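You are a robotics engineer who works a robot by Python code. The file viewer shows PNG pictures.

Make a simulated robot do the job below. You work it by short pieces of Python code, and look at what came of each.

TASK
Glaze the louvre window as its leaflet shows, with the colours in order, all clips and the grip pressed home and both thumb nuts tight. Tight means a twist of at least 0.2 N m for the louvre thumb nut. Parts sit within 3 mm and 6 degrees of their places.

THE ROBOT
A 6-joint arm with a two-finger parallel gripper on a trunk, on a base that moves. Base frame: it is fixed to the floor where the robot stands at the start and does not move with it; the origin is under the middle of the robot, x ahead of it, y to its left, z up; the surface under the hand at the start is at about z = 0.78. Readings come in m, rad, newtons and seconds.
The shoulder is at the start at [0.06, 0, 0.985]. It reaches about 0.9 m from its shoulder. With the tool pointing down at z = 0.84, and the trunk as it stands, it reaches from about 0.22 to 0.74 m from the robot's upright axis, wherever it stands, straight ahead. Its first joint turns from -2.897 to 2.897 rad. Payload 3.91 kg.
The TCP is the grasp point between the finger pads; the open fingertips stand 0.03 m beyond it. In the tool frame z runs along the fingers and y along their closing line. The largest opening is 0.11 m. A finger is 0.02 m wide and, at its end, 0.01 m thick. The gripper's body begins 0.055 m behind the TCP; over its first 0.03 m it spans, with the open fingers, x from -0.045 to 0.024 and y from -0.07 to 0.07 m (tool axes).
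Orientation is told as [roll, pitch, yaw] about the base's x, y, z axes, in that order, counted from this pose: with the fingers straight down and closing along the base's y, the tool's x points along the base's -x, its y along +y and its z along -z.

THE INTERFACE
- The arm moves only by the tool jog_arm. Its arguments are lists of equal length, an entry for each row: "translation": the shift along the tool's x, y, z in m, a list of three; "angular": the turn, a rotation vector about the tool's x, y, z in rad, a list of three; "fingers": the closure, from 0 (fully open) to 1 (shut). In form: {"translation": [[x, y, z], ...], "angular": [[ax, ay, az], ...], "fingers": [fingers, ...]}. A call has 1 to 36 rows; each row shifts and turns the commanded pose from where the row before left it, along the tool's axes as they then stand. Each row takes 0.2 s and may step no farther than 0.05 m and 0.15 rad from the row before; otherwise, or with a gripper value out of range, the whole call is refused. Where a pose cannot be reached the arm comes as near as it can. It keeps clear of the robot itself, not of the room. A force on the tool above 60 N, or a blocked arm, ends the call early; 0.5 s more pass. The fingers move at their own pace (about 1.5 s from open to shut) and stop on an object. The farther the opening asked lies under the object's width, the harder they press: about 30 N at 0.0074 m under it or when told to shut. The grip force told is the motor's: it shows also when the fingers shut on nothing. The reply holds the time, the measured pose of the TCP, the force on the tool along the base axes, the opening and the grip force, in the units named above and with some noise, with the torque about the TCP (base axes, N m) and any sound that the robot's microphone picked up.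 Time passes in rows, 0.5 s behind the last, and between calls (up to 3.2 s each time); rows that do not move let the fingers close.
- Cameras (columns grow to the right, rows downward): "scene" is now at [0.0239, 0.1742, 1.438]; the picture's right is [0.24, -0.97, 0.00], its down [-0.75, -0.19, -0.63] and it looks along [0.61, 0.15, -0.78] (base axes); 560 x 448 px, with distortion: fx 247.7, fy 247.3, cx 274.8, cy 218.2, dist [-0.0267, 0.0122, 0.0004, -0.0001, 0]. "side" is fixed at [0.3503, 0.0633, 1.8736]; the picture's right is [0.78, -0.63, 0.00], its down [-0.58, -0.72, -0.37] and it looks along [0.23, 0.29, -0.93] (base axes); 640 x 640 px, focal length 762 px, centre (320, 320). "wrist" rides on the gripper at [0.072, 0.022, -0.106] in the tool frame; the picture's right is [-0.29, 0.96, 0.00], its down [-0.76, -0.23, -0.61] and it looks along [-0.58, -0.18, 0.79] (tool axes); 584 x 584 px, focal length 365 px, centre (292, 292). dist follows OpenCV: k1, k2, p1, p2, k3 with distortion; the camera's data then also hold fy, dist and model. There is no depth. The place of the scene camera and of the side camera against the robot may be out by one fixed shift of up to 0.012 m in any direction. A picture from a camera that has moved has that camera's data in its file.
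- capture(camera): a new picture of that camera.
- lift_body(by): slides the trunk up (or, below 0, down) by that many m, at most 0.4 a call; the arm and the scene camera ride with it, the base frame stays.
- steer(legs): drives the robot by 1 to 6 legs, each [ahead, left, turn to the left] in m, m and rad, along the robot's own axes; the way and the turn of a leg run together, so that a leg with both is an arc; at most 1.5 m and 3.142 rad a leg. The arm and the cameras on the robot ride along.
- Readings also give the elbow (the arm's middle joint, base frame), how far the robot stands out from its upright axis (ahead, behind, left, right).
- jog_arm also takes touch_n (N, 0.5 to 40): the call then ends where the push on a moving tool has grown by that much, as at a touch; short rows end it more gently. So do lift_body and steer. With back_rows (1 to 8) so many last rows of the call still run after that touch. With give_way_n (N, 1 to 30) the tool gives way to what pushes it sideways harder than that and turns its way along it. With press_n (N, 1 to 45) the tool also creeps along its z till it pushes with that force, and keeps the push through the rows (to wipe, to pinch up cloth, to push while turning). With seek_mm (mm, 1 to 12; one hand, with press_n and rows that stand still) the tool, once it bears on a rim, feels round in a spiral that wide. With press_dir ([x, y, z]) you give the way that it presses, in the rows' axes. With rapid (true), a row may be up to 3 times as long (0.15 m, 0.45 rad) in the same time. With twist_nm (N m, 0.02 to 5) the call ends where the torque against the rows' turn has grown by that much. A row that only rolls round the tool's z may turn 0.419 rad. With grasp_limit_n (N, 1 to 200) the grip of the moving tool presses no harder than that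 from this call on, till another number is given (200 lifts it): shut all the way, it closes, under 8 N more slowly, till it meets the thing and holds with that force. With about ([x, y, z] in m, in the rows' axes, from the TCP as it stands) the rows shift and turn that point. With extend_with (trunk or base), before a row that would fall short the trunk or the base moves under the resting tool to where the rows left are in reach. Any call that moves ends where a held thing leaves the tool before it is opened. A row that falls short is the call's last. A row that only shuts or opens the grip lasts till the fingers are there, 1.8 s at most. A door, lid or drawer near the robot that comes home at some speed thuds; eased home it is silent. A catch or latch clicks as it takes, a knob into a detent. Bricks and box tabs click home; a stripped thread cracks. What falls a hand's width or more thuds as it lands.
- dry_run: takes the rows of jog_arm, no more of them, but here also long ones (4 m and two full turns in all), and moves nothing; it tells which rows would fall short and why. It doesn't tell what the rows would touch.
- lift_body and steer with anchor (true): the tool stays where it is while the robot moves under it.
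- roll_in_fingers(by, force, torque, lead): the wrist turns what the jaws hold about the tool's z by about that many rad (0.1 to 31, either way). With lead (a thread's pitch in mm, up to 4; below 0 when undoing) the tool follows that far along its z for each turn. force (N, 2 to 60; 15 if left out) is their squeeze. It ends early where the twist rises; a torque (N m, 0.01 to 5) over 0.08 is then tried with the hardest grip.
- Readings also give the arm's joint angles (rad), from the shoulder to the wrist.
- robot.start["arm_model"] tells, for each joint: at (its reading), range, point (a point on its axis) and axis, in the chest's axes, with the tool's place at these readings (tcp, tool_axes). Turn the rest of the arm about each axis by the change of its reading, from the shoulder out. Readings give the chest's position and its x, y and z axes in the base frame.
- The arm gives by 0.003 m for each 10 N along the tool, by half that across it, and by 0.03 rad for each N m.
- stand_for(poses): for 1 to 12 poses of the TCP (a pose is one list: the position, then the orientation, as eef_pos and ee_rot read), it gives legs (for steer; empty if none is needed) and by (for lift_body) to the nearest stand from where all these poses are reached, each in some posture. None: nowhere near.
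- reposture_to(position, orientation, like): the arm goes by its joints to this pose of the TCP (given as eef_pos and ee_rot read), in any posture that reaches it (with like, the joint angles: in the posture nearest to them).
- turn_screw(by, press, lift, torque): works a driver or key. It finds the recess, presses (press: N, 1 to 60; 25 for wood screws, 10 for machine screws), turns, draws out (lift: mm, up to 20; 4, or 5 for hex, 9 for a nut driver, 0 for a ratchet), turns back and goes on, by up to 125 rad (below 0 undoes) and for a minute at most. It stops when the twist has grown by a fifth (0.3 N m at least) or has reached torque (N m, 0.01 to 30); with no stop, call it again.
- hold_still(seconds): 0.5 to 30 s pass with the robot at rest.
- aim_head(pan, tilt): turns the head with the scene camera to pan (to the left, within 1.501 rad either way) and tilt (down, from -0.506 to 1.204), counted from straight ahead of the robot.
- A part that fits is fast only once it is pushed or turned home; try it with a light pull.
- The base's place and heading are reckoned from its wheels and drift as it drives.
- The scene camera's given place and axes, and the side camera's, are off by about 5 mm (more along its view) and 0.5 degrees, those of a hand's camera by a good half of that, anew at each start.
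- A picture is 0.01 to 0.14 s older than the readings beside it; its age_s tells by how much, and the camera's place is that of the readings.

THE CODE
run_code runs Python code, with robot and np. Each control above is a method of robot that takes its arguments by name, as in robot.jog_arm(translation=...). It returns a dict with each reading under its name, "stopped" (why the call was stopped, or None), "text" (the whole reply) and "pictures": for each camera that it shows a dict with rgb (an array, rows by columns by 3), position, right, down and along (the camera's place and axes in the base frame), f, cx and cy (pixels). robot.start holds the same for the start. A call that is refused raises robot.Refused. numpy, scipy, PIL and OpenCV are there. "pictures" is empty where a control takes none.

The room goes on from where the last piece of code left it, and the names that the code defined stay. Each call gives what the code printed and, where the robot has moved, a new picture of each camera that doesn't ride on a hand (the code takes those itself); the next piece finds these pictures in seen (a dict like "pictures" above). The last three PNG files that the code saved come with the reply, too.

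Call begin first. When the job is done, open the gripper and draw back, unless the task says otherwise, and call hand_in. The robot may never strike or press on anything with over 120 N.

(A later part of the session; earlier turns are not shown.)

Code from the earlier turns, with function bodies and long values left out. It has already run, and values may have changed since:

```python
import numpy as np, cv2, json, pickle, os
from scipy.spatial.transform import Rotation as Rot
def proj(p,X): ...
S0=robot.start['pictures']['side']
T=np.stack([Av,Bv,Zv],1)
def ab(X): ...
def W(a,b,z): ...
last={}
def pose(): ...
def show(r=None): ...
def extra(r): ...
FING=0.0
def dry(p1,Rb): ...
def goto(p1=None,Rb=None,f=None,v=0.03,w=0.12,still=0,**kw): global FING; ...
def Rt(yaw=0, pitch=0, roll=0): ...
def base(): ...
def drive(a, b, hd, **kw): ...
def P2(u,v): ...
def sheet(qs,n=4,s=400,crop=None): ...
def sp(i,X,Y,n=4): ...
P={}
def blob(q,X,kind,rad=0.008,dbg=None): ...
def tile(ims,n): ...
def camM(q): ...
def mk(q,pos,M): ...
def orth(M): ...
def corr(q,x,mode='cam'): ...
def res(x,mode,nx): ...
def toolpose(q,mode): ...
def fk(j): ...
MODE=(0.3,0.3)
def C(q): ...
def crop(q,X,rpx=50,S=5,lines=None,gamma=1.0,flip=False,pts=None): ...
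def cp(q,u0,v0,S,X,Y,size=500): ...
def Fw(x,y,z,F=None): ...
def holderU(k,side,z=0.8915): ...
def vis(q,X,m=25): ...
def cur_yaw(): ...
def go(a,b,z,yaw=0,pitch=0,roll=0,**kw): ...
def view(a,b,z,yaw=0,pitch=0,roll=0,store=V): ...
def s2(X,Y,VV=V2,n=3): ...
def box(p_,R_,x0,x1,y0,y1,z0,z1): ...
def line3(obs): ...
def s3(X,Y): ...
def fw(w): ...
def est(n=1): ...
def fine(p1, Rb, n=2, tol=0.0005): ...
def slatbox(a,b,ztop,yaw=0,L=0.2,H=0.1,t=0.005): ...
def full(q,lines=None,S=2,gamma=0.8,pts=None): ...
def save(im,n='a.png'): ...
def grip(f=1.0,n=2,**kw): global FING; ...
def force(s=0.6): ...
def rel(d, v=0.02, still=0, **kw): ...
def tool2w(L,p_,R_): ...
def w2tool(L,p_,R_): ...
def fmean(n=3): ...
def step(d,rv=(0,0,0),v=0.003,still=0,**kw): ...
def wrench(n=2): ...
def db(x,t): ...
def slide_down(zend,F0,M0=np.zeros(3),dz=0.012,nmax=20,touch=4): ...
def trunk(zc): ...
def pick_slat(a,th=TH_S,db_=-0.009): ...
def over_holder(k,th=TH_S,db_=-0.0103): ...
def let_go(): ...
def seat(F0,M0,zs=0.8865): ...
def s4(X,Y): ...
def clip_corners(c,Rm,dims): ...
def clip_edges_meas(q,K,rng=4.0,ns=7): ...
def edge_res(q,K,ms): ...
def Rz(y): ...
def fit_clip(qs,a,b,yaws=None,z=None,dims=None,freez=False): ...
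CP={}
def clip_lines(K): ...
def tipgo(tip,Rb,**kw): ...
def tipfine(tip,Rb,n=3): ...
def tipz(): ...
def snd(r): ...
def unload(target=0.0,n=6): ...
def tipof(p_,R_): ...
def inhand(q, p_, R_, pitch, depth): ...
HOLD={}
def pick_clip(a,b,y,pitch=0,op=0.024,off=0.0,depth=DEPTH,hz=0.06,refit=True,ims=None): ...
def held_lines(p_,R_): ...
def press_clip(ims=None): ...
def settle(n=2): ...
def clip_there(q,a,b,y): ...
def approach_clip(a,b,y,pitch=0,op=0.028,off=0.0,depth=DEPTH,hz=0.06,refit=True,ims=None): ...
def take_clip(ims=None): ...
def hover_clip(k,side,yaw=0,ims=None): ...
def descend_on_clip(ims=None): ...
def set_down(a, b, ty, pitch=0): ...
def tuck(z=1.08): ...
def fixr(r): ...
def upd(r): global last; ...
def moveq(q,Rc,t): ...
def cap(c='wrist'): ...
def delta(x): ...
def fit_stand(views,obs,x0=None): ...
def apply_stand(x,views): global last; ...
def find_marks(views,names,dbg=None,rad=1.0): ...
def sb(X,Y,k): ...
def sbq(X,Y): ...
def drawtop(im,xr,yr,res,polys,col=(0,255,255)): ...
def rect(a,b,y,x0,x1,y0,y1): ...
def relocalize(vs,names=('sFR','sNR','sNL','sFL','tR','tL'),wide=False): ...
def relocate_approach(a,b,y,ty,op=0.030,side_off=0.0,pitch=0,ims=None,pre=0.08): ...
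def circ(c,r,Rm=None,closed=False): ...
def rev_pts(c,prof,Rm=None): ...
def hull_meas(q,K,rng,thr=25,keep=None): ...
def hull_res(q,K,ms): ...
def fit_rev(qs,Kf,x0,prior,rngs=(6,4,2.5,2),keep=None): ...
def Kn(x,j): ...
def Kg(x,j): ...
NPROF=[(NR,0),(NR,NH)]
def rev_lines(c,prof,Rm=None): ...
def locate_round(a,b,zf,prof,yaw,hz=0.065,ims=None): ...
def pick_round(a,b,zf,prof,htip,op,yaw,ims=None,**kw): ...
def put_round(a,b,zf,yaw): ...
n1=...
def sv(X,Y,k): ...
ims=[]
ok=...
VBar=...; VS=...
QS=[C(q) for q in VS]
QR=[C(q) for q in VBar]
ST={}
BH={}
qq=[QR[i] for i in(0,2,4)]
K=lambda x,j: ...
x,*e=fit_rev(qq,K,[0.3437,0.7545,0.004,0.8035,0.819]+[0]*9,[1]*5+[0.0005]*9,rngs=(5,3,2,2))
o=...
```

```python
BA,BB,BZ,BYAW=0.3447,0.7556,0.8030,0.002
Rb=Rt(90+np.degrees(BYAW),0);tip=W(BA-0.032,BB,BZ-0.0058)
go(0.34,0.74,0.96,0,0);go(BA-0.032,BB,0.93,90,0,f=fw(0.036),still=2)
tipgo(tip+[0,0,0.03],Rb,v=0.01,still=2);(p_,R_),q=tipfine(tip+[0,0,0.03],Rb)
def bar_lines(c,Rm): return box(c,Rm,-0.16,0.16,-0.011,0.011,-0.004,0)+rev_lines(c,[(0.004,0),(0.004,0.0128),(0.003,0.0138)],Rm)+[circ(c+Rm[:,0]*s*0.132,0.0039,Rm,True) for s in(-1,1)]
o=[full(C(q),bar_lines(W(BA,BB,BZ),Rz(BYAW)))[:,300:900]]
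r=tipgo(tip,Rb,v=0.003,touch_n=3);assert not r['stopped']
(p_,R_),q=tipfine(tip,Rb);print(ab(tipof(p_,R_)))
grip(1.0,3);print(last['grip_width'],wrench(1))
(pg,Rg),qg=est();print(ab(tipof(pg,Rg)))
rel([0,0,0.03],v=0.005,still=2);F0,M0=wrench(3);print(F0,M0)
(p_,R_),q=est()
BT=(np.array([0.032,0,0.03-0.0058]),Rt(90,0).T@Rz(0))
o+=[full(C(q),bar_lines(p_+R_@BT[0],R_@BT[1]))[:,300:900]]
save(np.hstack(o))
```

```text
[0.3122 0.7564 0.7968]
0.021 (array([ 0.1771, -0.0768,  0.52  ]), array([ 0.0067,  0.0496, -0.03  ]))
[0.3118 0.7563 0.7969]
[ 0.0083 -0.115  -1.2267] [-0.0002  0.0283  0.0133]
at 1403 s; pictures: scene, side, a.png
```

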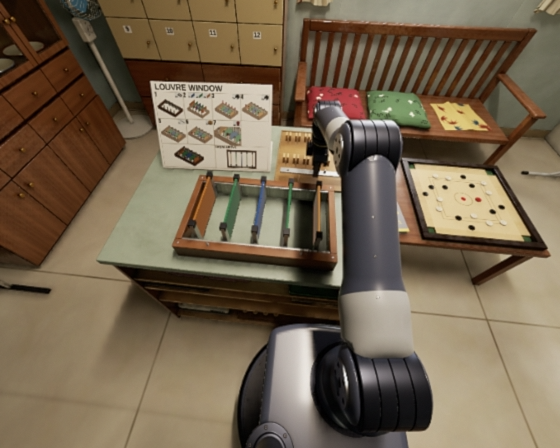

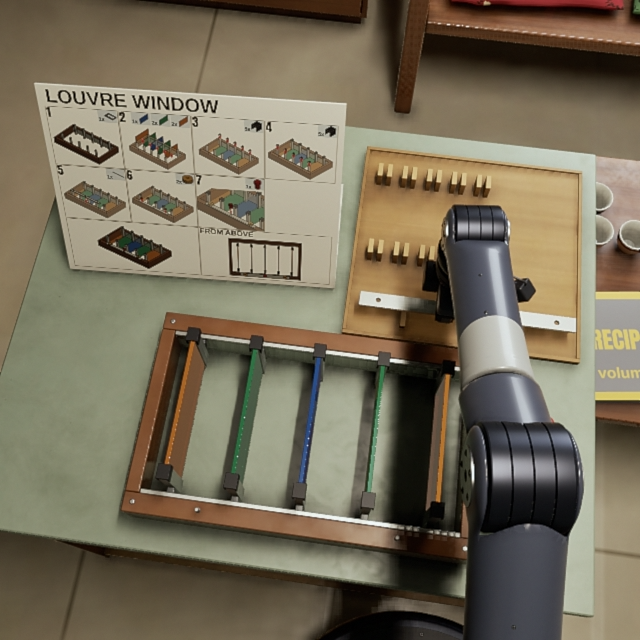

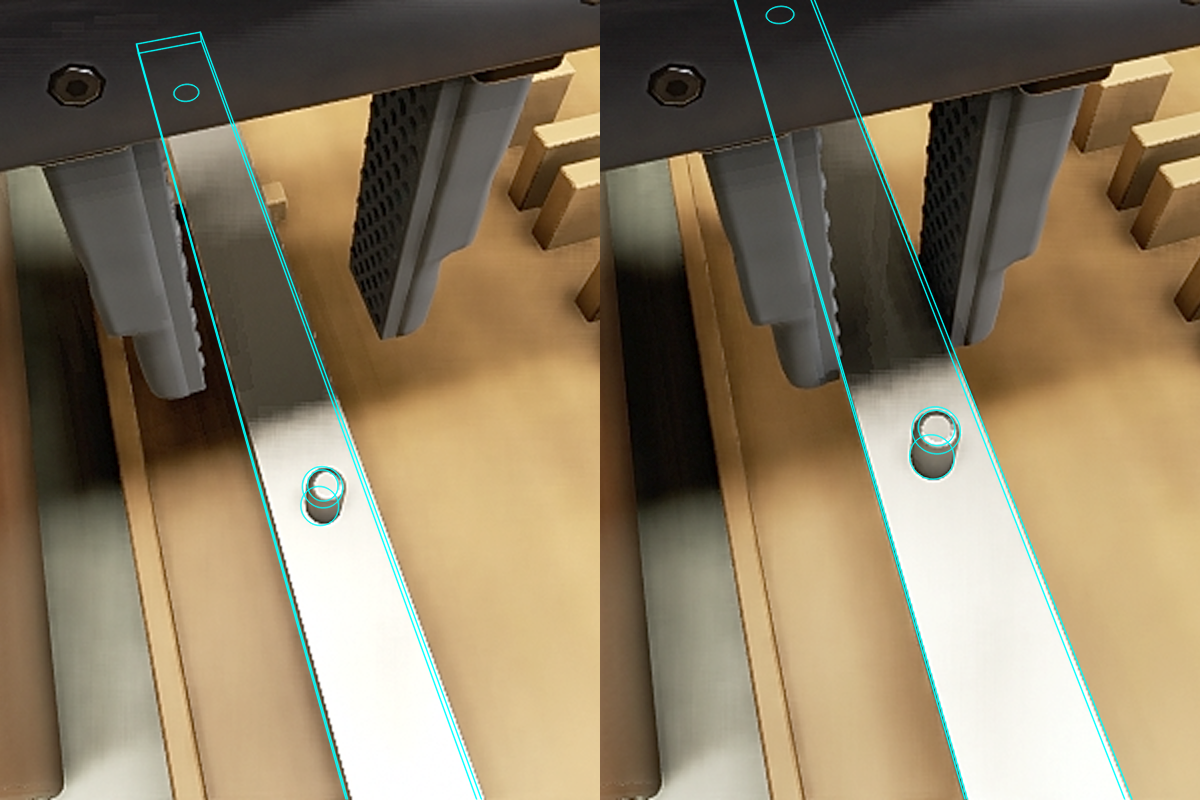

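```python
Qh=C(q);PINP=[(0.0039,0),(0.0039,0.0128),(0.0029,0.0138)]
x,*e=fit_rev([Qh],lambda x,j:rev_pts(p_+R_@np.array([x[0],x[1],BT[0][2]]),PINP,R_@BT[1]),[0.032,0],[1,1],rngs=(3,2,2));print(x,e)
BT[0][:2]=x
rel([0,0,0.11],v=0.015);goto(W(BA-0.032,0.55,0.965),Rb,v=0.02)
Rb=Rt(90,0);SC=W(0.1411,0.4172,0);ZFR=0.8378
def bar_tcp(zbot): return SC+[0,0,zbot+0.004]-Rb@np.array([BT[0][0],0,BT[0][2]])
goto(bar_tcp(0.93),Rb,v=0.02,still=2);goto(bar_tcp(0.875),Rb,v=0.008,still=2);goto(bar_tcp(0.857),Rb,v=0.004,still=2)
(p_,R_),q=fine(bar_tcp(0.857),Rb,4);print(ab(p_-bar_tcp(0.857)),Rot.from_matrix(R_@Rb.T).as_rotvec(),wrench(2))
qs=cap('side');qc=cap('scene')
save(np.vstack([np.hstack([cv2.resize(im[y-16:y+16,x-24:x+24],None,fx=12,fy=12,interpolation=cv2.INTER_CUBIC) for x,y in((197,510),(396,538))]) for im in(S0['rgb'],qs['rgb'])]))
save(full(C(q),[holderU(k,-1) for k in range(5)]+bar_lines(p_+R_@BT[0],R_@BT[1]),S=1),'b.png')
```

```text
[0.0323 0.0001] [np.float64(0.271434100512281), 33, 36]
[ 0.0002  0.0013 -0.0004] [ 0.0004 -0.0003  0.0018] (array([-0.0844, -0.0001, -1.29  ]), array([0.0103, 0.046 , 0.01  ]))
at 1419 s; pictures: scene, side, a.png, b.png
```

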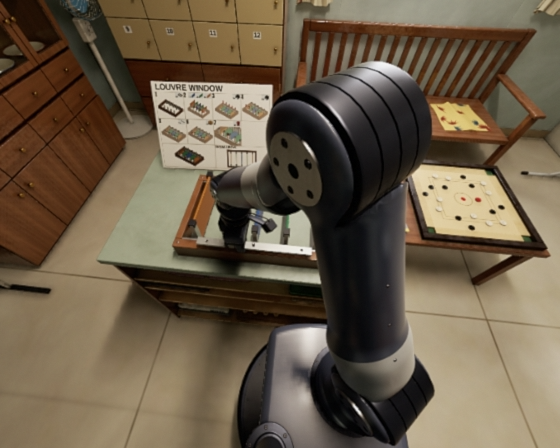

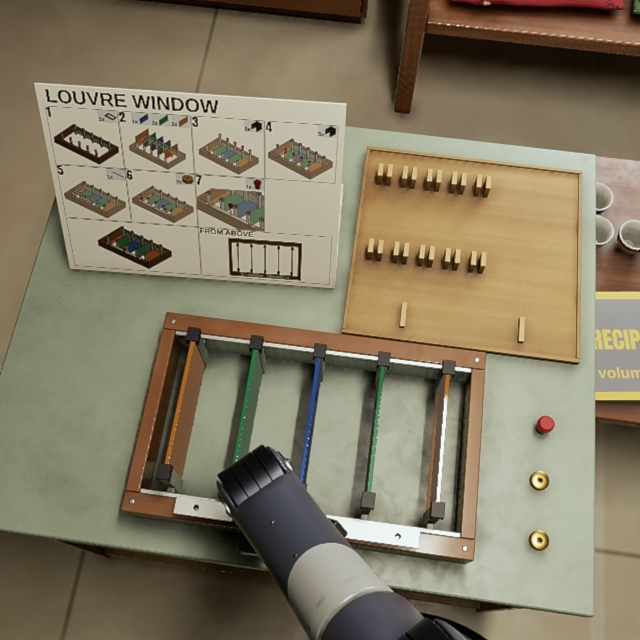

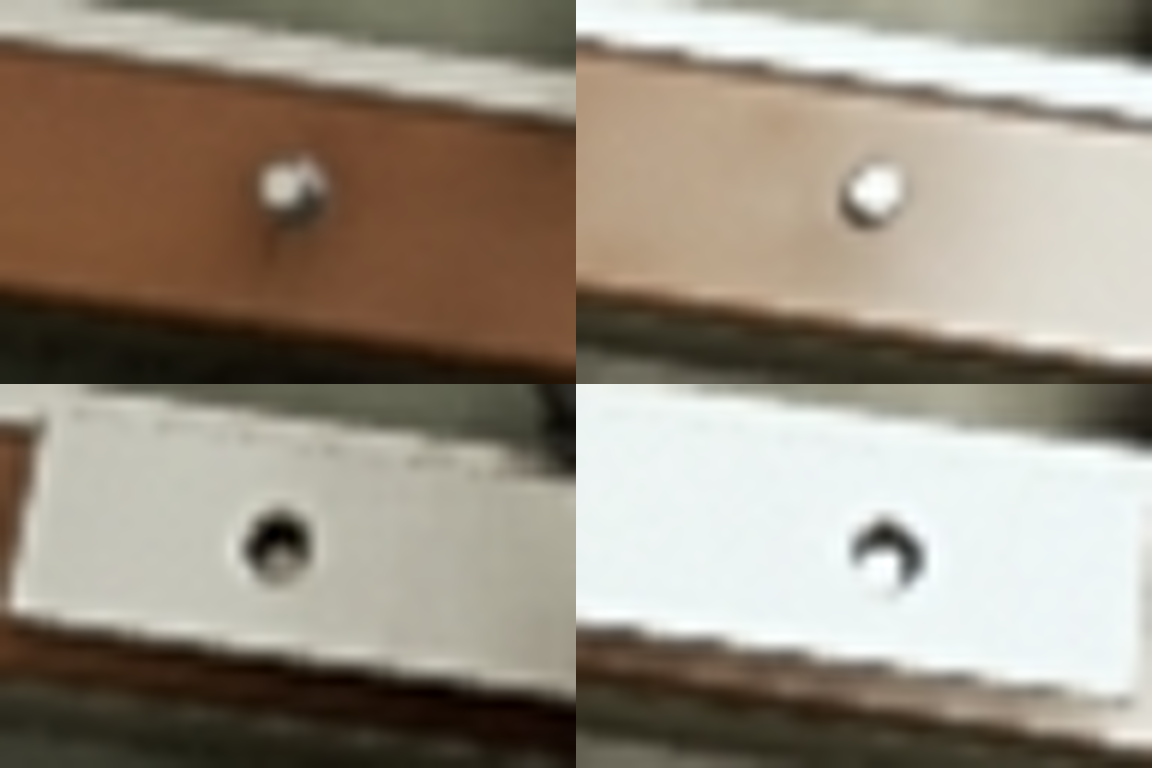

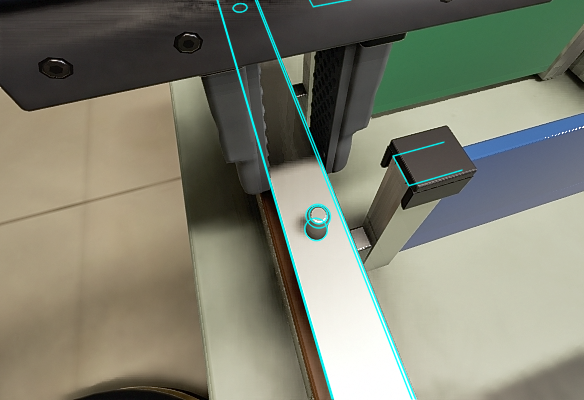

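```python
step([-0.0003,-0.0011,0],[0,0,0.0015],still=1)
def barz():
    p_,R_=pose();return (p_+R_@BT[0])[2]-0.004
for i in range(14):
    r=step([0,0,-0.002],v=0.001);F,M=wrench(1);F-=F0;M-=M0
    print(round(barz(),4),F.round(1),M.round(2),snd(r))
    if F[2]>2: break
    c=np.clip(db(F,0.4)*0.0003,-0.0007,0.0007)
    if np.abs(c[:2]).max()>0.0001 or abs(M[2])>0.08: step([c[0],c[1],0],[0,0,float(np.clip(db(M[2],0.05)*0.02,-0.003,0.003))])
qs=cap('side')
save(np.hstack([cv2.resize(qs['rgb'][y-16:y+16,x-24:x+24],None,fx=10,fy=10,interpolation=cv2.INTER_CUBIC) for x,y in((197,510),(396,538))]))
```

```text
0.8545 [-0.5 -0.1  0.2] [ 0.01 -0.02  0.03] 
0.8517 [0.1 1.3 1. ] [0.01 0.   0.05] 
0.8506 [-0.2  0.   0.1] [-0.01 -0.03 -0.  ] 
0.8489 [ 0.   0.2 -0.1] [0.02 0.02 0.05] 
0.8478 [-0.2  0.1  0.1] [-0.    0.03  0.01] 
0.8457 [-0.2  0.  -0.1] [0.05 0.02 0.02] 
0.8427 [0.2 0.  0.3] [ 0.04 -0.02 -0.05] 
0.8419 [-0.1 -1.3  2.6] [-0.03 -0.03  0.01]
at 1431 s; pictures: scene, side, a.png
```

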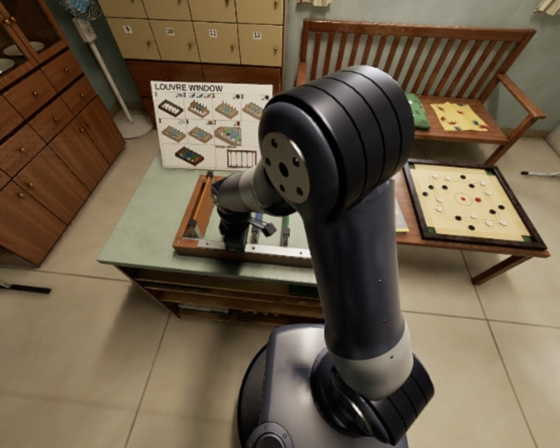

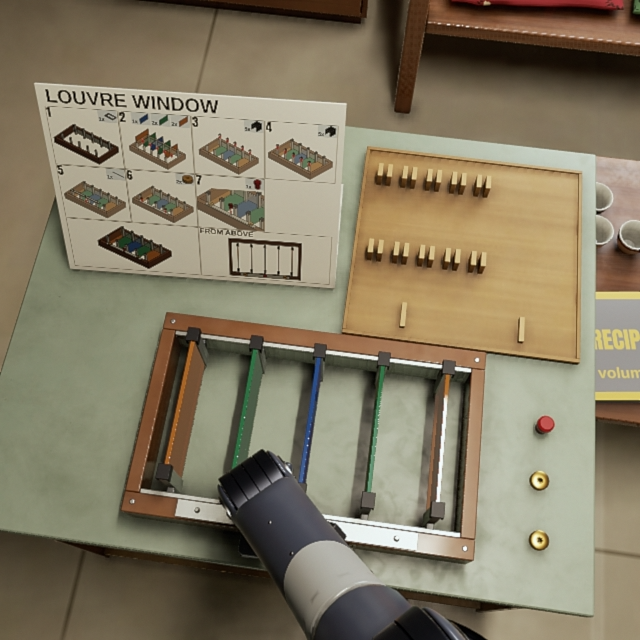

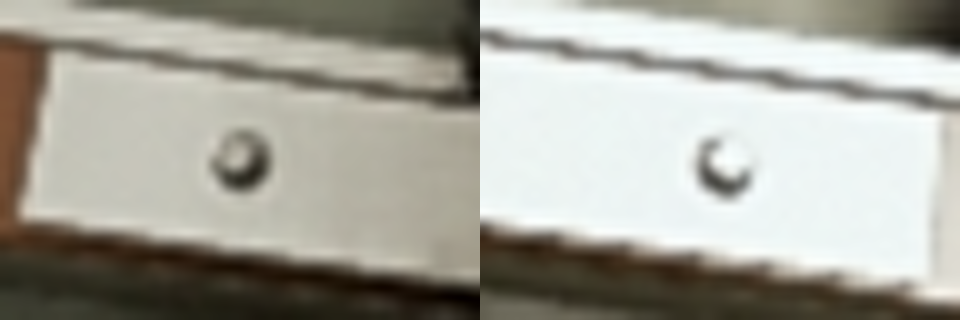

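```python
step([0,0,0.0008]);grip(fw(0.030),3);print(snd(last))
rel([0,0,0.02],v=0.004);rel([0,0,0.06],v=0.015);grip(0,3)
VS2=[]
for v in [(0.02,0.41,0.945,30,25),(0.0,0.41,0.945,85,20),(0.14,0.40,0.945,10,30),(0.27,0.405,0.935,40,20),(0.27,0.41,0.945,95,15),(0.27,0.41,0.945,-30,20)]:
    view(*v,store=VS2)
Q2=[C(q) for q in VS2]
cs=[(0.0093,0.4172)]*2+[(0.1411,0.4172)]+[(0.2729,0.4172)]*3
save(tile([crop(q,W(*c,0.845),45,5,box(W(0.1411,0.4172,0.8435),T,-0.16,0.16,-0.011,0.011,-0.004,0),0.7,True) for q,c in zip(Q2,cs)],3))
```

```text
at 1452 s; pictures: scene, side, a.png
```

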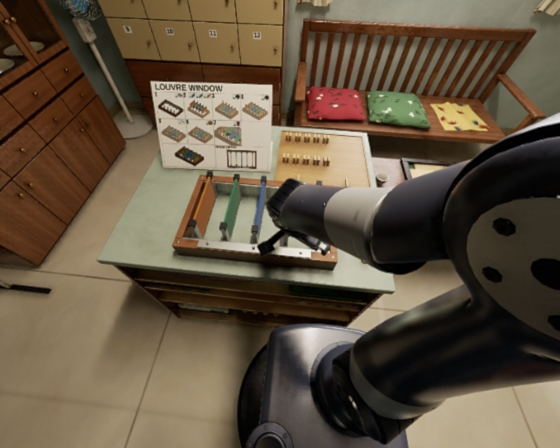

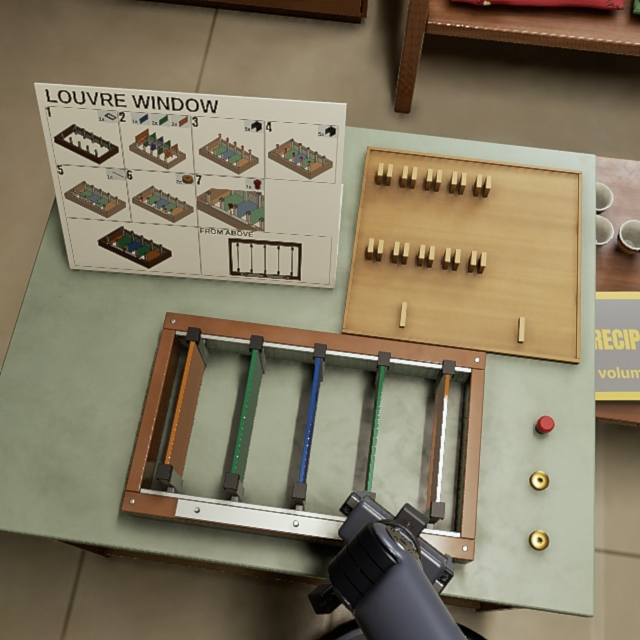

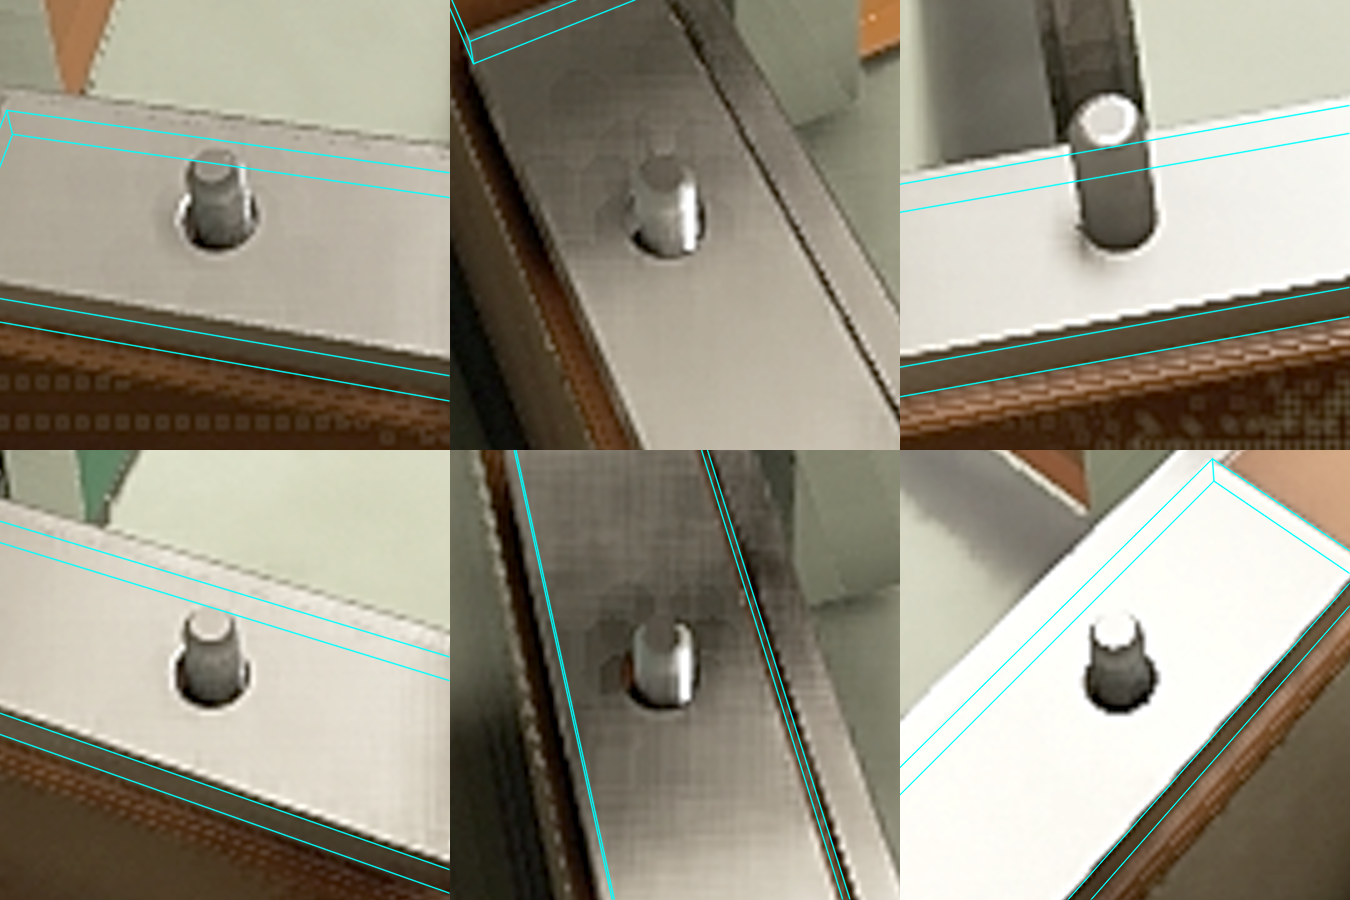

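```python
ZTAB=0.7795;ZBAR=0.8440
STUD={'R':W(0.2729,0.4173,0),'L':W(0.0093,0.4172,0)}
def inhand_round(q,p_,R_,prof,h,ims=None):
    Q=C(q);Rm=R_@np.diag([1,-1,-1])
    cen=proj(Q,tipof(p_,R_))[0];ydir=proj(Q,tipof(p_,R_)+R_[:,1]*0.01)[0]-cen;ydir/=np.linalg.norm(ydir)
    keep=lambda i,x,n:abs(n@ydir)<0.62
    x,*e=fit_rev([Q],lambda x,j:rev_pts(p_+R_@np.array([x[0],x[1],0.03+h]),prof,Rm),[0,0],[1,0.0003],rngs=(5,3,2,2),keep=keep)
    print('in hand',(x*1000).round(2),e)
    if ims is not None: ims.append(crop(Q,tipof(p_,R_),55,4,rev_lines(p_+R_@np.array([x[0],x[1],0.03+h]),prof,Rm),0.7,True))
    return x
ims=[]
go(0.40,0.43,0.96,0,0)
pick_round(*n1,ZTAB,NPROF,0.0025,0.037,0,None)
(p_,R_),q=est();ih=inhand_round(q,p_,R_,NPROF,HOLD['h'],ims)
rel([0,0,0.11],v=0.02)
def round_tcp(c,zbot,Rr): return np.r_[c[:2],zbot]-Rr@np.array([ih[0],0,0.03+HOLD['h']])
go(0.2729,0.4173,0.96,90,0);Rr=Rt(175,0);go(0.2729,0.4173,0.96,175,0,still=2)
goto(round_tcp(STUD['R'],0.885,Rr),Rr,v=0.008,still=2);(p_,R_),q=fine(round_tcp(STUD['R'],0.885,Rr),Rr,3);show()
SP=[(0.003,ZBAR),(0.003,0.8513),(0.002,0.8523)]
ims.append(crop(C(q),STUD['R']+[0,0,0.865],55,4,rev_lines(STUD['R'],SP),0.7,True))
save(tile(ims,2))
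```

```text
round [ 1.7 -0.6] [np.float64(0.3012595149742282), 73, 84]
held 0.025 30.0 [ 0.1  0.4 -0.4] 0.0024
in hand [ 0.55 -0.02] [np.float64(0.17293192175965375), 18, 19]
t1484 abz [0.275  0.4175 0.918 ] rpy [  0.2   0.3 -95.2] F [ 0.4  0.3 -0.7] M [ 0.02  0.01 -0.01] w 0.025 30.1 stop None joints allow a turn about the tool's z of: [5.585, -0.175]
at 1484 s; pictures: scene, side, a.png
```

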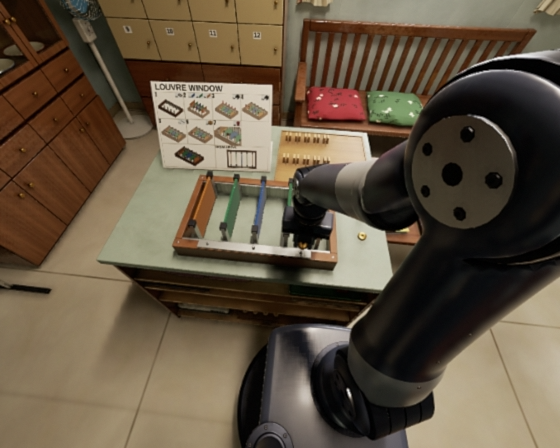

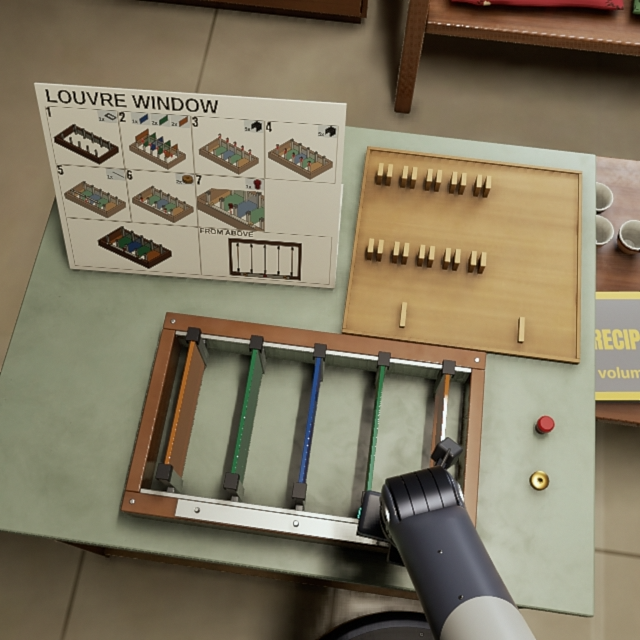

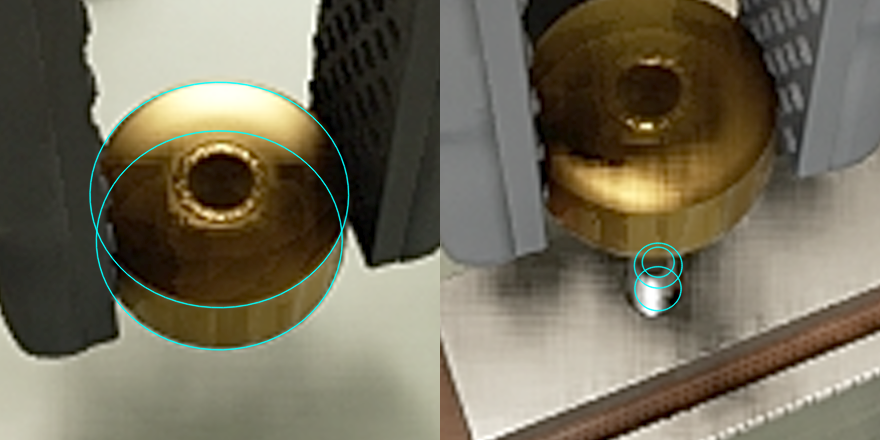

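```python
def nutpos(n=1):
    (p_,R_),q=est();return ab(p_+R_@np.array([ih[0],0,0.03+HOLD['h']]))
def centre_down(c,zs):
    errs=[]
    for z in zs:
        X=nutpos();errs.append(ab(c)[:2]-X[:2]);e=np.mean(errs,0)*(0.7 if len(errs)>1 else 0.4)
        step([e[0],e[1],z-X[2]],v=0.003,still=1);errs=[x-e for x in errs]
    X=nutpos();errs.append(ab(c)[:2]-X[:2]);print('errs',(np.array(errs)*1000).round(1).tolist(),X)
centre_down(STUD['R'],[0.878,0.871,0.865,0.860,0.856])
F0,M0=wrench(3);print(F0,M0)
for i in range(14):
    r=step([0,0,-0.001],v=0.001);F,M=wrench(1);F-=F0;M-=M0
    print(nutpos(),F.round(1),M.round(2),snd(r))
    if F[2]>3: break
    c=np.clip(db(F,0.35)*0.0003,-0.0006,0.0006)
    if np.abs(c[:2]).max()>0.00005: step([c[0],c[1],0])
(p_,R_),q=est();save(crop(C(q),tipof(p_,R_),60,5,None,0.7,True))
```

```text
errs [[-1.6, -0.4], [-0.5, 0.0], [0.5, 0.1], [2.0, -0.2], [-0.1, 0.8], [1.5, 0.2]] [0.2714 0.4171 0.8546]
[-0.0226 -0.1179 -0.3767] [-0.0237  0.014   0.0067]
[0.2737 0.4178 0.8545] [-0.2  0.4 -0.1] [-0.   -0.   -0.03] 
[0.2737 0.4178 0.8545] [ 0.  -0.1 -0.1] [ 0.05 -0.03  0.01] 
[0.2722 0.4165 0.8529] [ 0.5 -0.2  0.7] [ 0.02 -0.03 -0.04] 
[0.2734 0.4176 0.8507] [-0.2 -1.3  0.2] [-0.01 -0.04 -0.04] 
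[0.2716 0.4171 0.8507] [ 1.5 -0.1 -0.1] [ 0.02 -0.08 -0.01] 
[0.2732 0.4169 0.8495] [-1.8  0.5 -0.4] [ 0.02  0.07 -0.02] 
[0.2731 0.4168 0.8494] [-0.7 -1.6  1.6] [ 0.02  0.04 -0.01] 
[0.2731 0.4168 0.8495] [ 1.8 -1.3  1.3] [-0.    0.03 -0.03] 
[0.2731 0.4168 0.8494] [-0.6 -2.4  7.5] [-0.07  0.03  0.  ]
at 1503 s; pictures: scene, side, a.png
```

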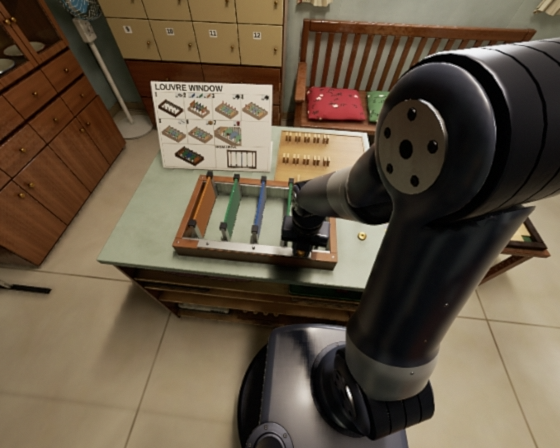

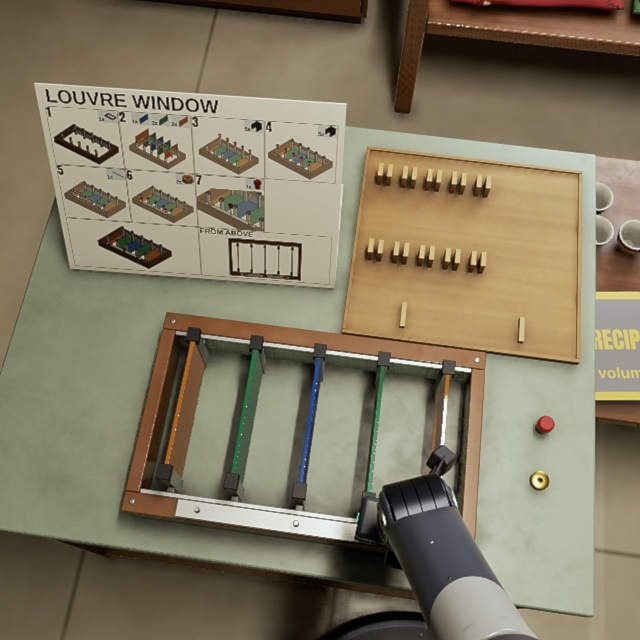

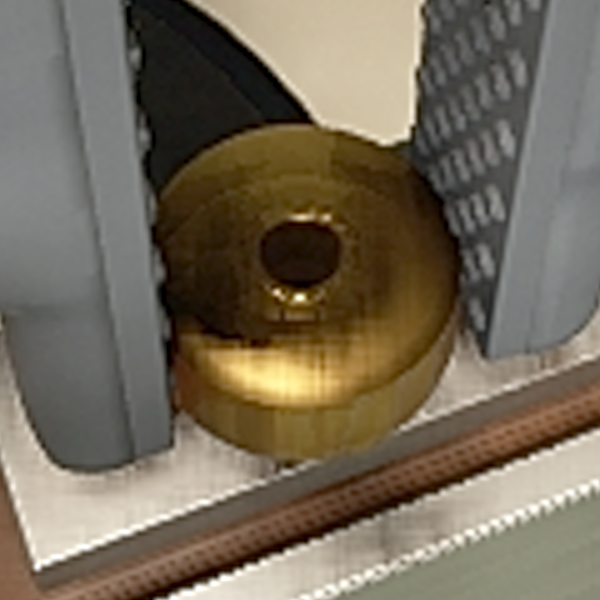

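```python
def turn(ang,dz=0.0,per=0.15,**kw):
    n=max(1,int(np.ceil(abs(ang)/per)))
    return upd(robot.jog_arm(translation=[[0,0,dz/n]]*n,angular=[[0,0,ang/n]]*n,fingers=[FING]*n,about=[float(ih[0]),0,0],**kw))
def room():
    v=last.get("joints allow a turn about the tool's z of");return v
step([0,-0.0002,0.0007])
tot=0
for i in range(7):
    r=turn(0.75,0.00012,twist_nm=0.12);tot+=0.75;F,M=wrench(1);F-=F0;M-=M0
    print(round(tot,2),nutpos(),F.round(1),M.round(2),snd(r),room(),round(cur_yaw()))
    if r['stopped']: break
    c=np.clip(db(F,0.8)*0.00012,-0.0005,0.0005);dz=np.clip((F[2]-4)*0.00015,-0.0006,0.0006)
    step([c[0],c[1],dz])
```

```text
0.75 [0.273  0.4171 0.8496] [-0.8  0.2  7.3] [-0.04  0.02  0.  ]  [4.887, -1.047] 132
1.5 [0.2734 0.4173 0.8491] [-1.1  0.9  4.2] [-0.05 -0.    0.01]  [4.189, -1.745] 89
2.25 [0.2732 0.4169 0.8489] [-0.7  2.9  3.9] [-0.06 -0.   -0.03]  [3.316, -2.443] 46
3.0 [0.2732 0.4171 0.8489] [2.7 3.1 4.2] [ 0.06 -0.05  0.  ]  [2.618, -3.316] 3
3.75 [0.2732 0.4172 0.8483] [-1.6  2.1  1.8] [ 0.03 -0.01  0.04]  [1.92, -4.014] -40
4.5 [0.2735 0.4173 0.8487] [-1.8 -0.9  4.8] [0.04 0.01 0.04]  [1.222, -4.712] -82
5.25 [0.2729 0.4171 0.8485] [-1.6 -0.8  4.7] [-0.01  0.04  0.01]  [0.349, -5.585] -125
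at 1520 s; pictures: scene, side
```

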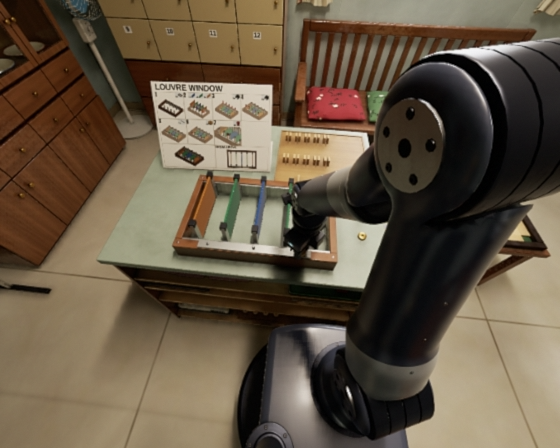

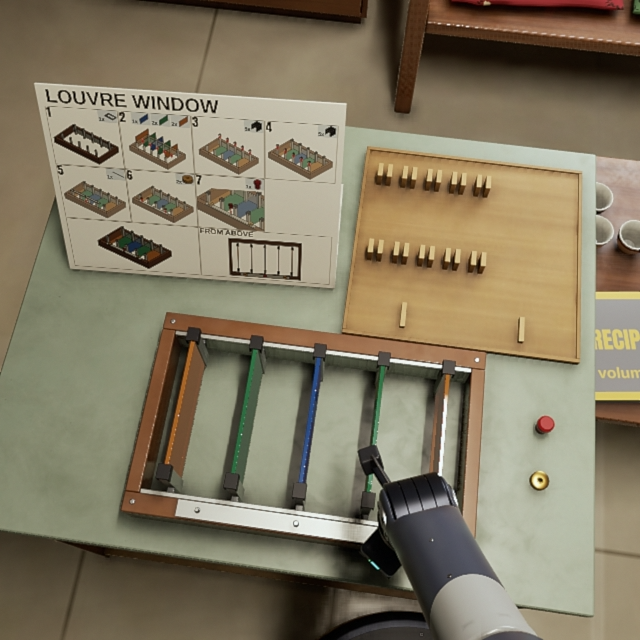

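```python
print(unload(-2.5),nutpos())
print(unload(0),nutpos())
grip(fw(0.035),3)
turn(-3.2,per=0.3);settle();show()
(p_,R_),q=est();o=[crop(C(q),tipof(p_,R_),60,4,rev_lines(STUD['R']+[0,0,0.8485],NPROF),0.7,True)]
X=ab(tipof(p_,R_));print(X)
save(o[0])
```

```text
[ 1.6615 -0.893  -2.0998] [0.2729 0.4172 0.8485]
[-1.8464  1.1043  0.8698] [0.2729 0.4172 0.8485]
t1532 abz [0.2726 0.4174 0.8812] rpy [  0.   -0.1 148. ] F [ 1.1 -0.3  0.6] M [0.02 0.04 0.01] w 0.0347 0.2 stop None mean force: [-0.12, -0.06, -0.06] | joints allow a turn about the tool's z of: [3.665, -2.269]
[0.2721 0.4172 0.8509]
at 1532 s; pictures: scene, side, a.png
```

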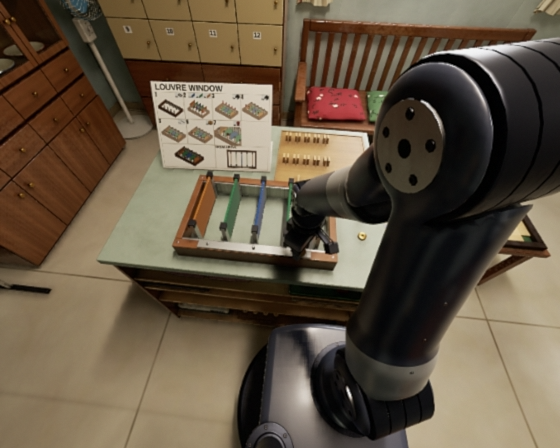

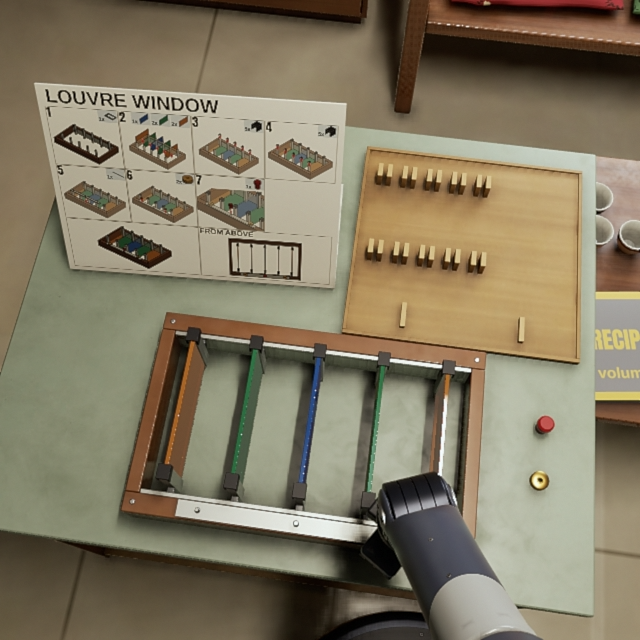

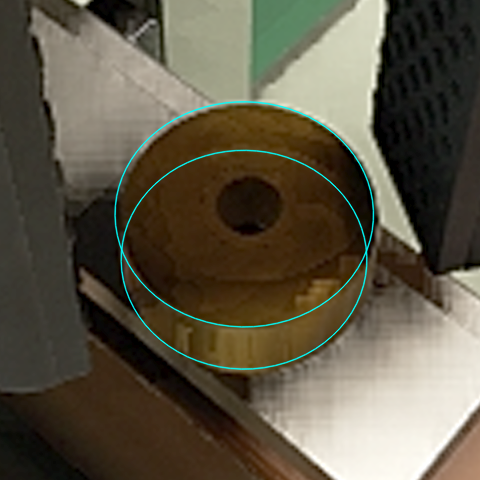

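```python
step([0.0006,0,0],still=1)
r=upd(robot.roll_in_fingers(by=18.0,force=15,lead=1.0));print(snd(r),r['stopped']);show()
FING=fw(last['grip_width'])
(p_,R_),q=est()
def nut_height(q,c,z0):
    Q=C(q);p_,R_=toolpose(q,MODE)
    cen=proj(Q,tipof(p_,R_))[0];ydir=proj(Q,tipof(p_,R_)+R_[:,1]*0.01)[0]-cen;ydir/=np.linalg.norm(ydir)
    x,*e=fit_rev([Q],lambda x,j:rev_pts(c+[0,0,x[0]],NPROF),[z0],[1],rngs=(6,4,2,2),keep=lambda i,x,n:abs(n@ydir)<0.7);return x[0],e
z,e=nut_height(q,STUD['R'],0.8455);print(z,e,ab(tipof(p_,R_)))
save(crop(C(q),tipof(p_,R_),60,4,rev_lines(STUD['R']+[0,0,z],NPROF),0.7,True))
```

```text
fingers rolled: 17.994 | strokes: 7 None
t1590 abz [0.2726 0.4172 0.8771] rpy [-0.7 -0.7 15.9] F [-0.   0.1 -0.5] M [0. 0. 0.] w 0.039 0.0 stop None mean force: [0.03, -0.32, -0.46] | fingers rolled: 17.994 | strokes: 7
0.8456658622073177 [np.float64(0.42787779233378054), 11, 13] [0.2731 0.4169 0.8473]
at 1590 s; pictures: scene, side, a.png
```

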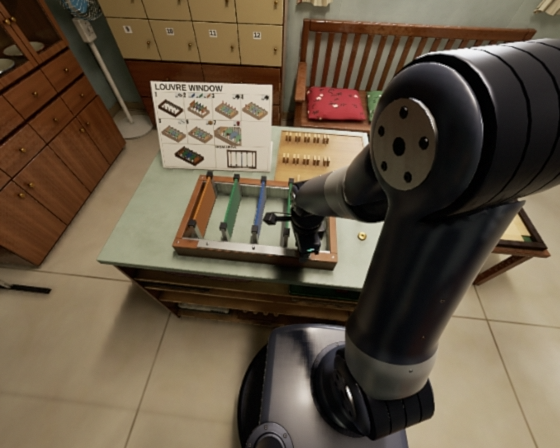

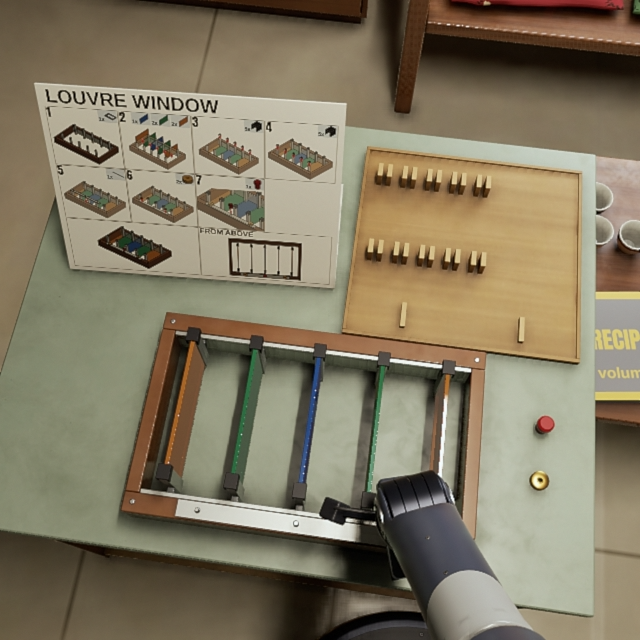

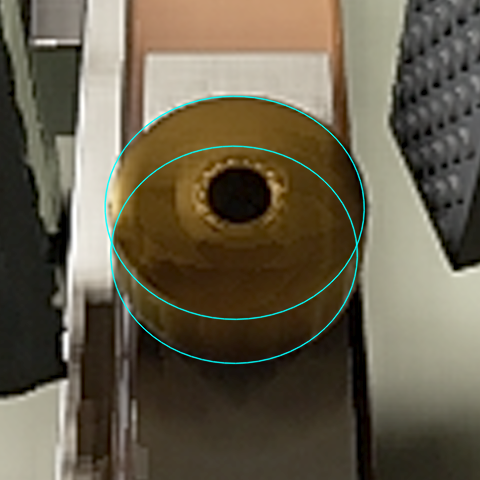

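```python
def recentre(c,ztip):
    Rr=Rt(cur_yaw(),0);tip=np.r_[c[:2],ztip];es=[]
    for i in range(4):
        (p_,R_),q=est();es.append(np.r_[tip-tipof(p_,R_),Rot.from_matrix(Rr@R_.T).as_rotvec()])
        e=np.mean(es,0)*(0.7 if i<3 else 1.0);step(ab(e[:3]),ab(e[3:]),still=1);es=[x-e for x in es]
recentre(STUD['R'],0.8483);show()
r=upd(robot.roll_in_fingers(by=16.0,force=15,lead=1.0));print(snd(r),r['stopped']);show()
FING=fw(last['grip_width'])
(p_,R_),q=est();z,e=nut_height(q,STUD['R'],0.844);print(z,e,ab(tipof(p_,R_)),room())
save(crop(C(q),tipof(p_,R_),60,4,rev_lines(STUD['R']+[0,0,z],NPROF),0.7,True))
```

```text
t1593 abz [0.2731 0.4175 0.8785] rpy [-0.   0.2 15.9] F [ 1.  -0.6 -0.7] M [-0.02  0.02  0.  ] w 0.039 0.2 stop None joints allow a turn about the tool's z of: [1.222, -4.538]
fingers rolled: 2.758 | strokes: 4 | stopped: it turns too hard, or the strokes slip, at about 0.28 N m it turns too hard, or the strokes slip, at about 0.28 N m
t1624 abz [0.273  0.4174 0.8773] rpy [ -0.3   0.1 122.7] F [ 0.9 -0.5  0.8] M [0.01 0.   0.05] w 0.0397 0.0 stop it turns too hard, or the strokes slip, at about 0.28 N m mean force: [0.05, -0.07, 0.13] | fingers rolled: 2.758 | strokes: 4 | stopped: it turns too hard, or the strokes slip, at about 0.28 N m
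0.8445592945591784 [np.float64(0.5036008807265382), 13, 15] [0.2731 0.417  0.8475] None
at 1624 s; pictures: scene, side, a.png
```

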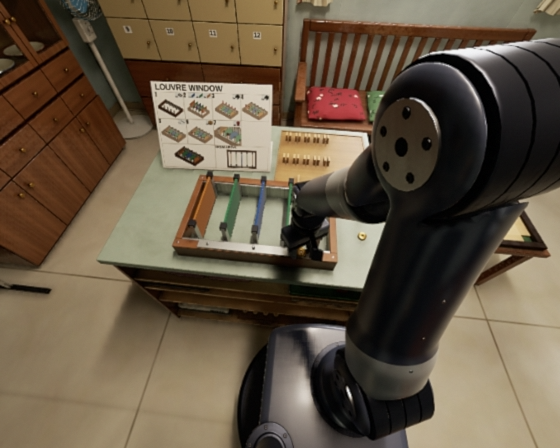

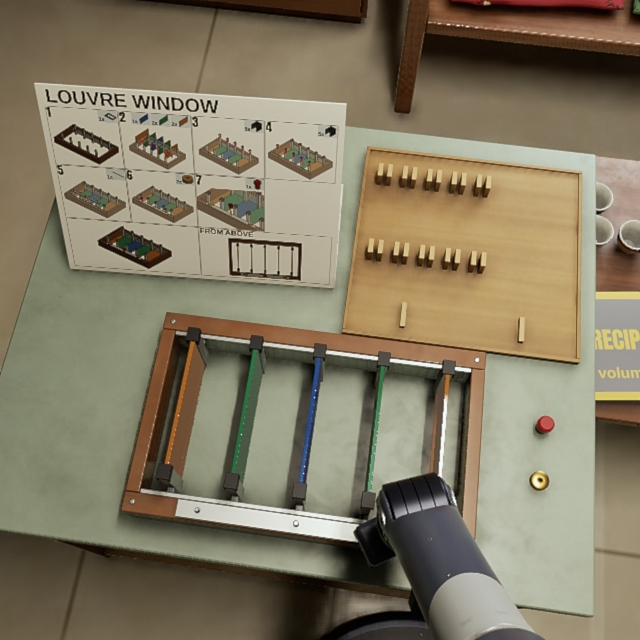

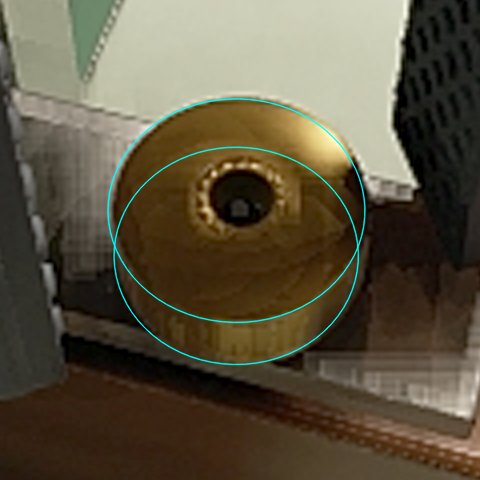

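```python
def tq(n=5):
    Ms=[];Fs=[]
    for i in range(n):
        r=upd(robot.hold_still(seconds=0.5));Ms.append(ab(r['torque']));Fs.append(ab(r['ft_force']))
    return np.mean(Fs,0),np.mean(Ms,0)
def tighten(target=0.30,nmax=30):
    ih[:]=0
    F0,M0=tq(6);grip(1.0,3);F,M=tq(4);print('gripped',last['grip_width'],last['grip_force'],(F-F0).round(1),(M-M0).round(3),round(cur_yaw(),1))
    tot=0
    for i in range(nmax):
        m=M[2]-M0[2];d=0.02 if m<0.12 else 0.01
        r=turn(d);tot+=d;F,M=tq(4);m=M[2]-M0[2]
        print('%.2f rad: %.3f Nm, Fz %.1f, yaw %.1f %s'%(tot,m,F[2]-F0[2],cur_yaw(),snd(r)))
        if m>target: break
    F,M=tq(8);print('held twist',(M-M0).round(3))
    return M[2]-M0[2]
recentre(STUD['R'],0.8474)
print(tighten())
```

```text
gripped 0.0245 30.3 [1.7 1.2 0.9] [ 0.024 -0.042 -0.009] 33.2
0.02 rad: 0.138 Nm, Fz 1.6, yaw 32.1 
0.03 rad: 0.161 Nm, Fz 1.7, yaw 31.5 
0.04 rad: 0.163 Nm, Fz 1.3, yaw 31.1 
0.05 rad: 0.141 Nm, Fz 1.3, yaw 30.5 
0.06 rad: 0.143 Nm, Fz 1.6, yaw 29.6 
0.07 rad: 0.113 Nm, Fz -0.0, yaw 29.3 
0.09 rad: 0.096 Nm, Fz 1.4, yaw 28.1 
0.11 rad: 0.118 Nm, Fz 1.5, yaw 27.0 
0.13 rad: 0.128 Nm, Fz 0.3, yaw 25.7 
0.14 rad: 0.106 Nm, Fz 0.7, yaw 25.2 
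0.16 rad: 0.111 Nm, Fz -0.1, yaw 24.0 
0.18 rad: 0.111 Nm, Fz 1.2, yaw 22.7 
0.20 rad: 0.123 Nm, Fz 1.6, yaw 21.8 
0.21 rad: 0.108 Nm, Fz 1.5, yaw 21.1 
0.23 rad: 0.121 Nm, Fz 2.1, yaw 20.0 
0.24 rad: 0.098 Nm, Fz 0.3, yaw 19.6 
0.26 rad: 0.108 Nm, Fz 0.1, yaw 18.0 
0.28 rad: 0.093 Nm, Fz 0.2, yaw 17.0 
0.30 rad: 0.073 Nm, Fz -3.6, yaw 15.8 
0.32 rad: 0.068 Nm, Fz -0.2, yaw 14.9 
0.34 rad: 0.073 Nm, Fz 0.2, yaw 13.5 
0.36 rad: 0.063 Nm, Fz 0.6, yaw 12.6 
0.38 rad: 0.013 Nm, Fz 0.0, yaw 11.0 
0.40 rad: 0.021 Nm, Fz 0.4, yaw 10.1 
0.42 rad: 0.041 Nm, Fz 0.0, yaw 9.2 
0.44 rad: -0.029 Nm, Fz 1.2, yaw 7.8 
0.46 rad: -0.009 Nm, Fz 0.2, yaw 6.7 
0.48 rad: 0.036 Nm, Fz -2.5, yaw 5.5 
0.50 rad: 0.048 Nm, Fz -3.0, yaw 4.5 
0.52 rad: 0.111 Nm, Fz -3.5, yaw 3.5 
held twist [-0.064  0.065  0.055]
0.054584712038697754
at 1712 s; pictures: scene, side
```

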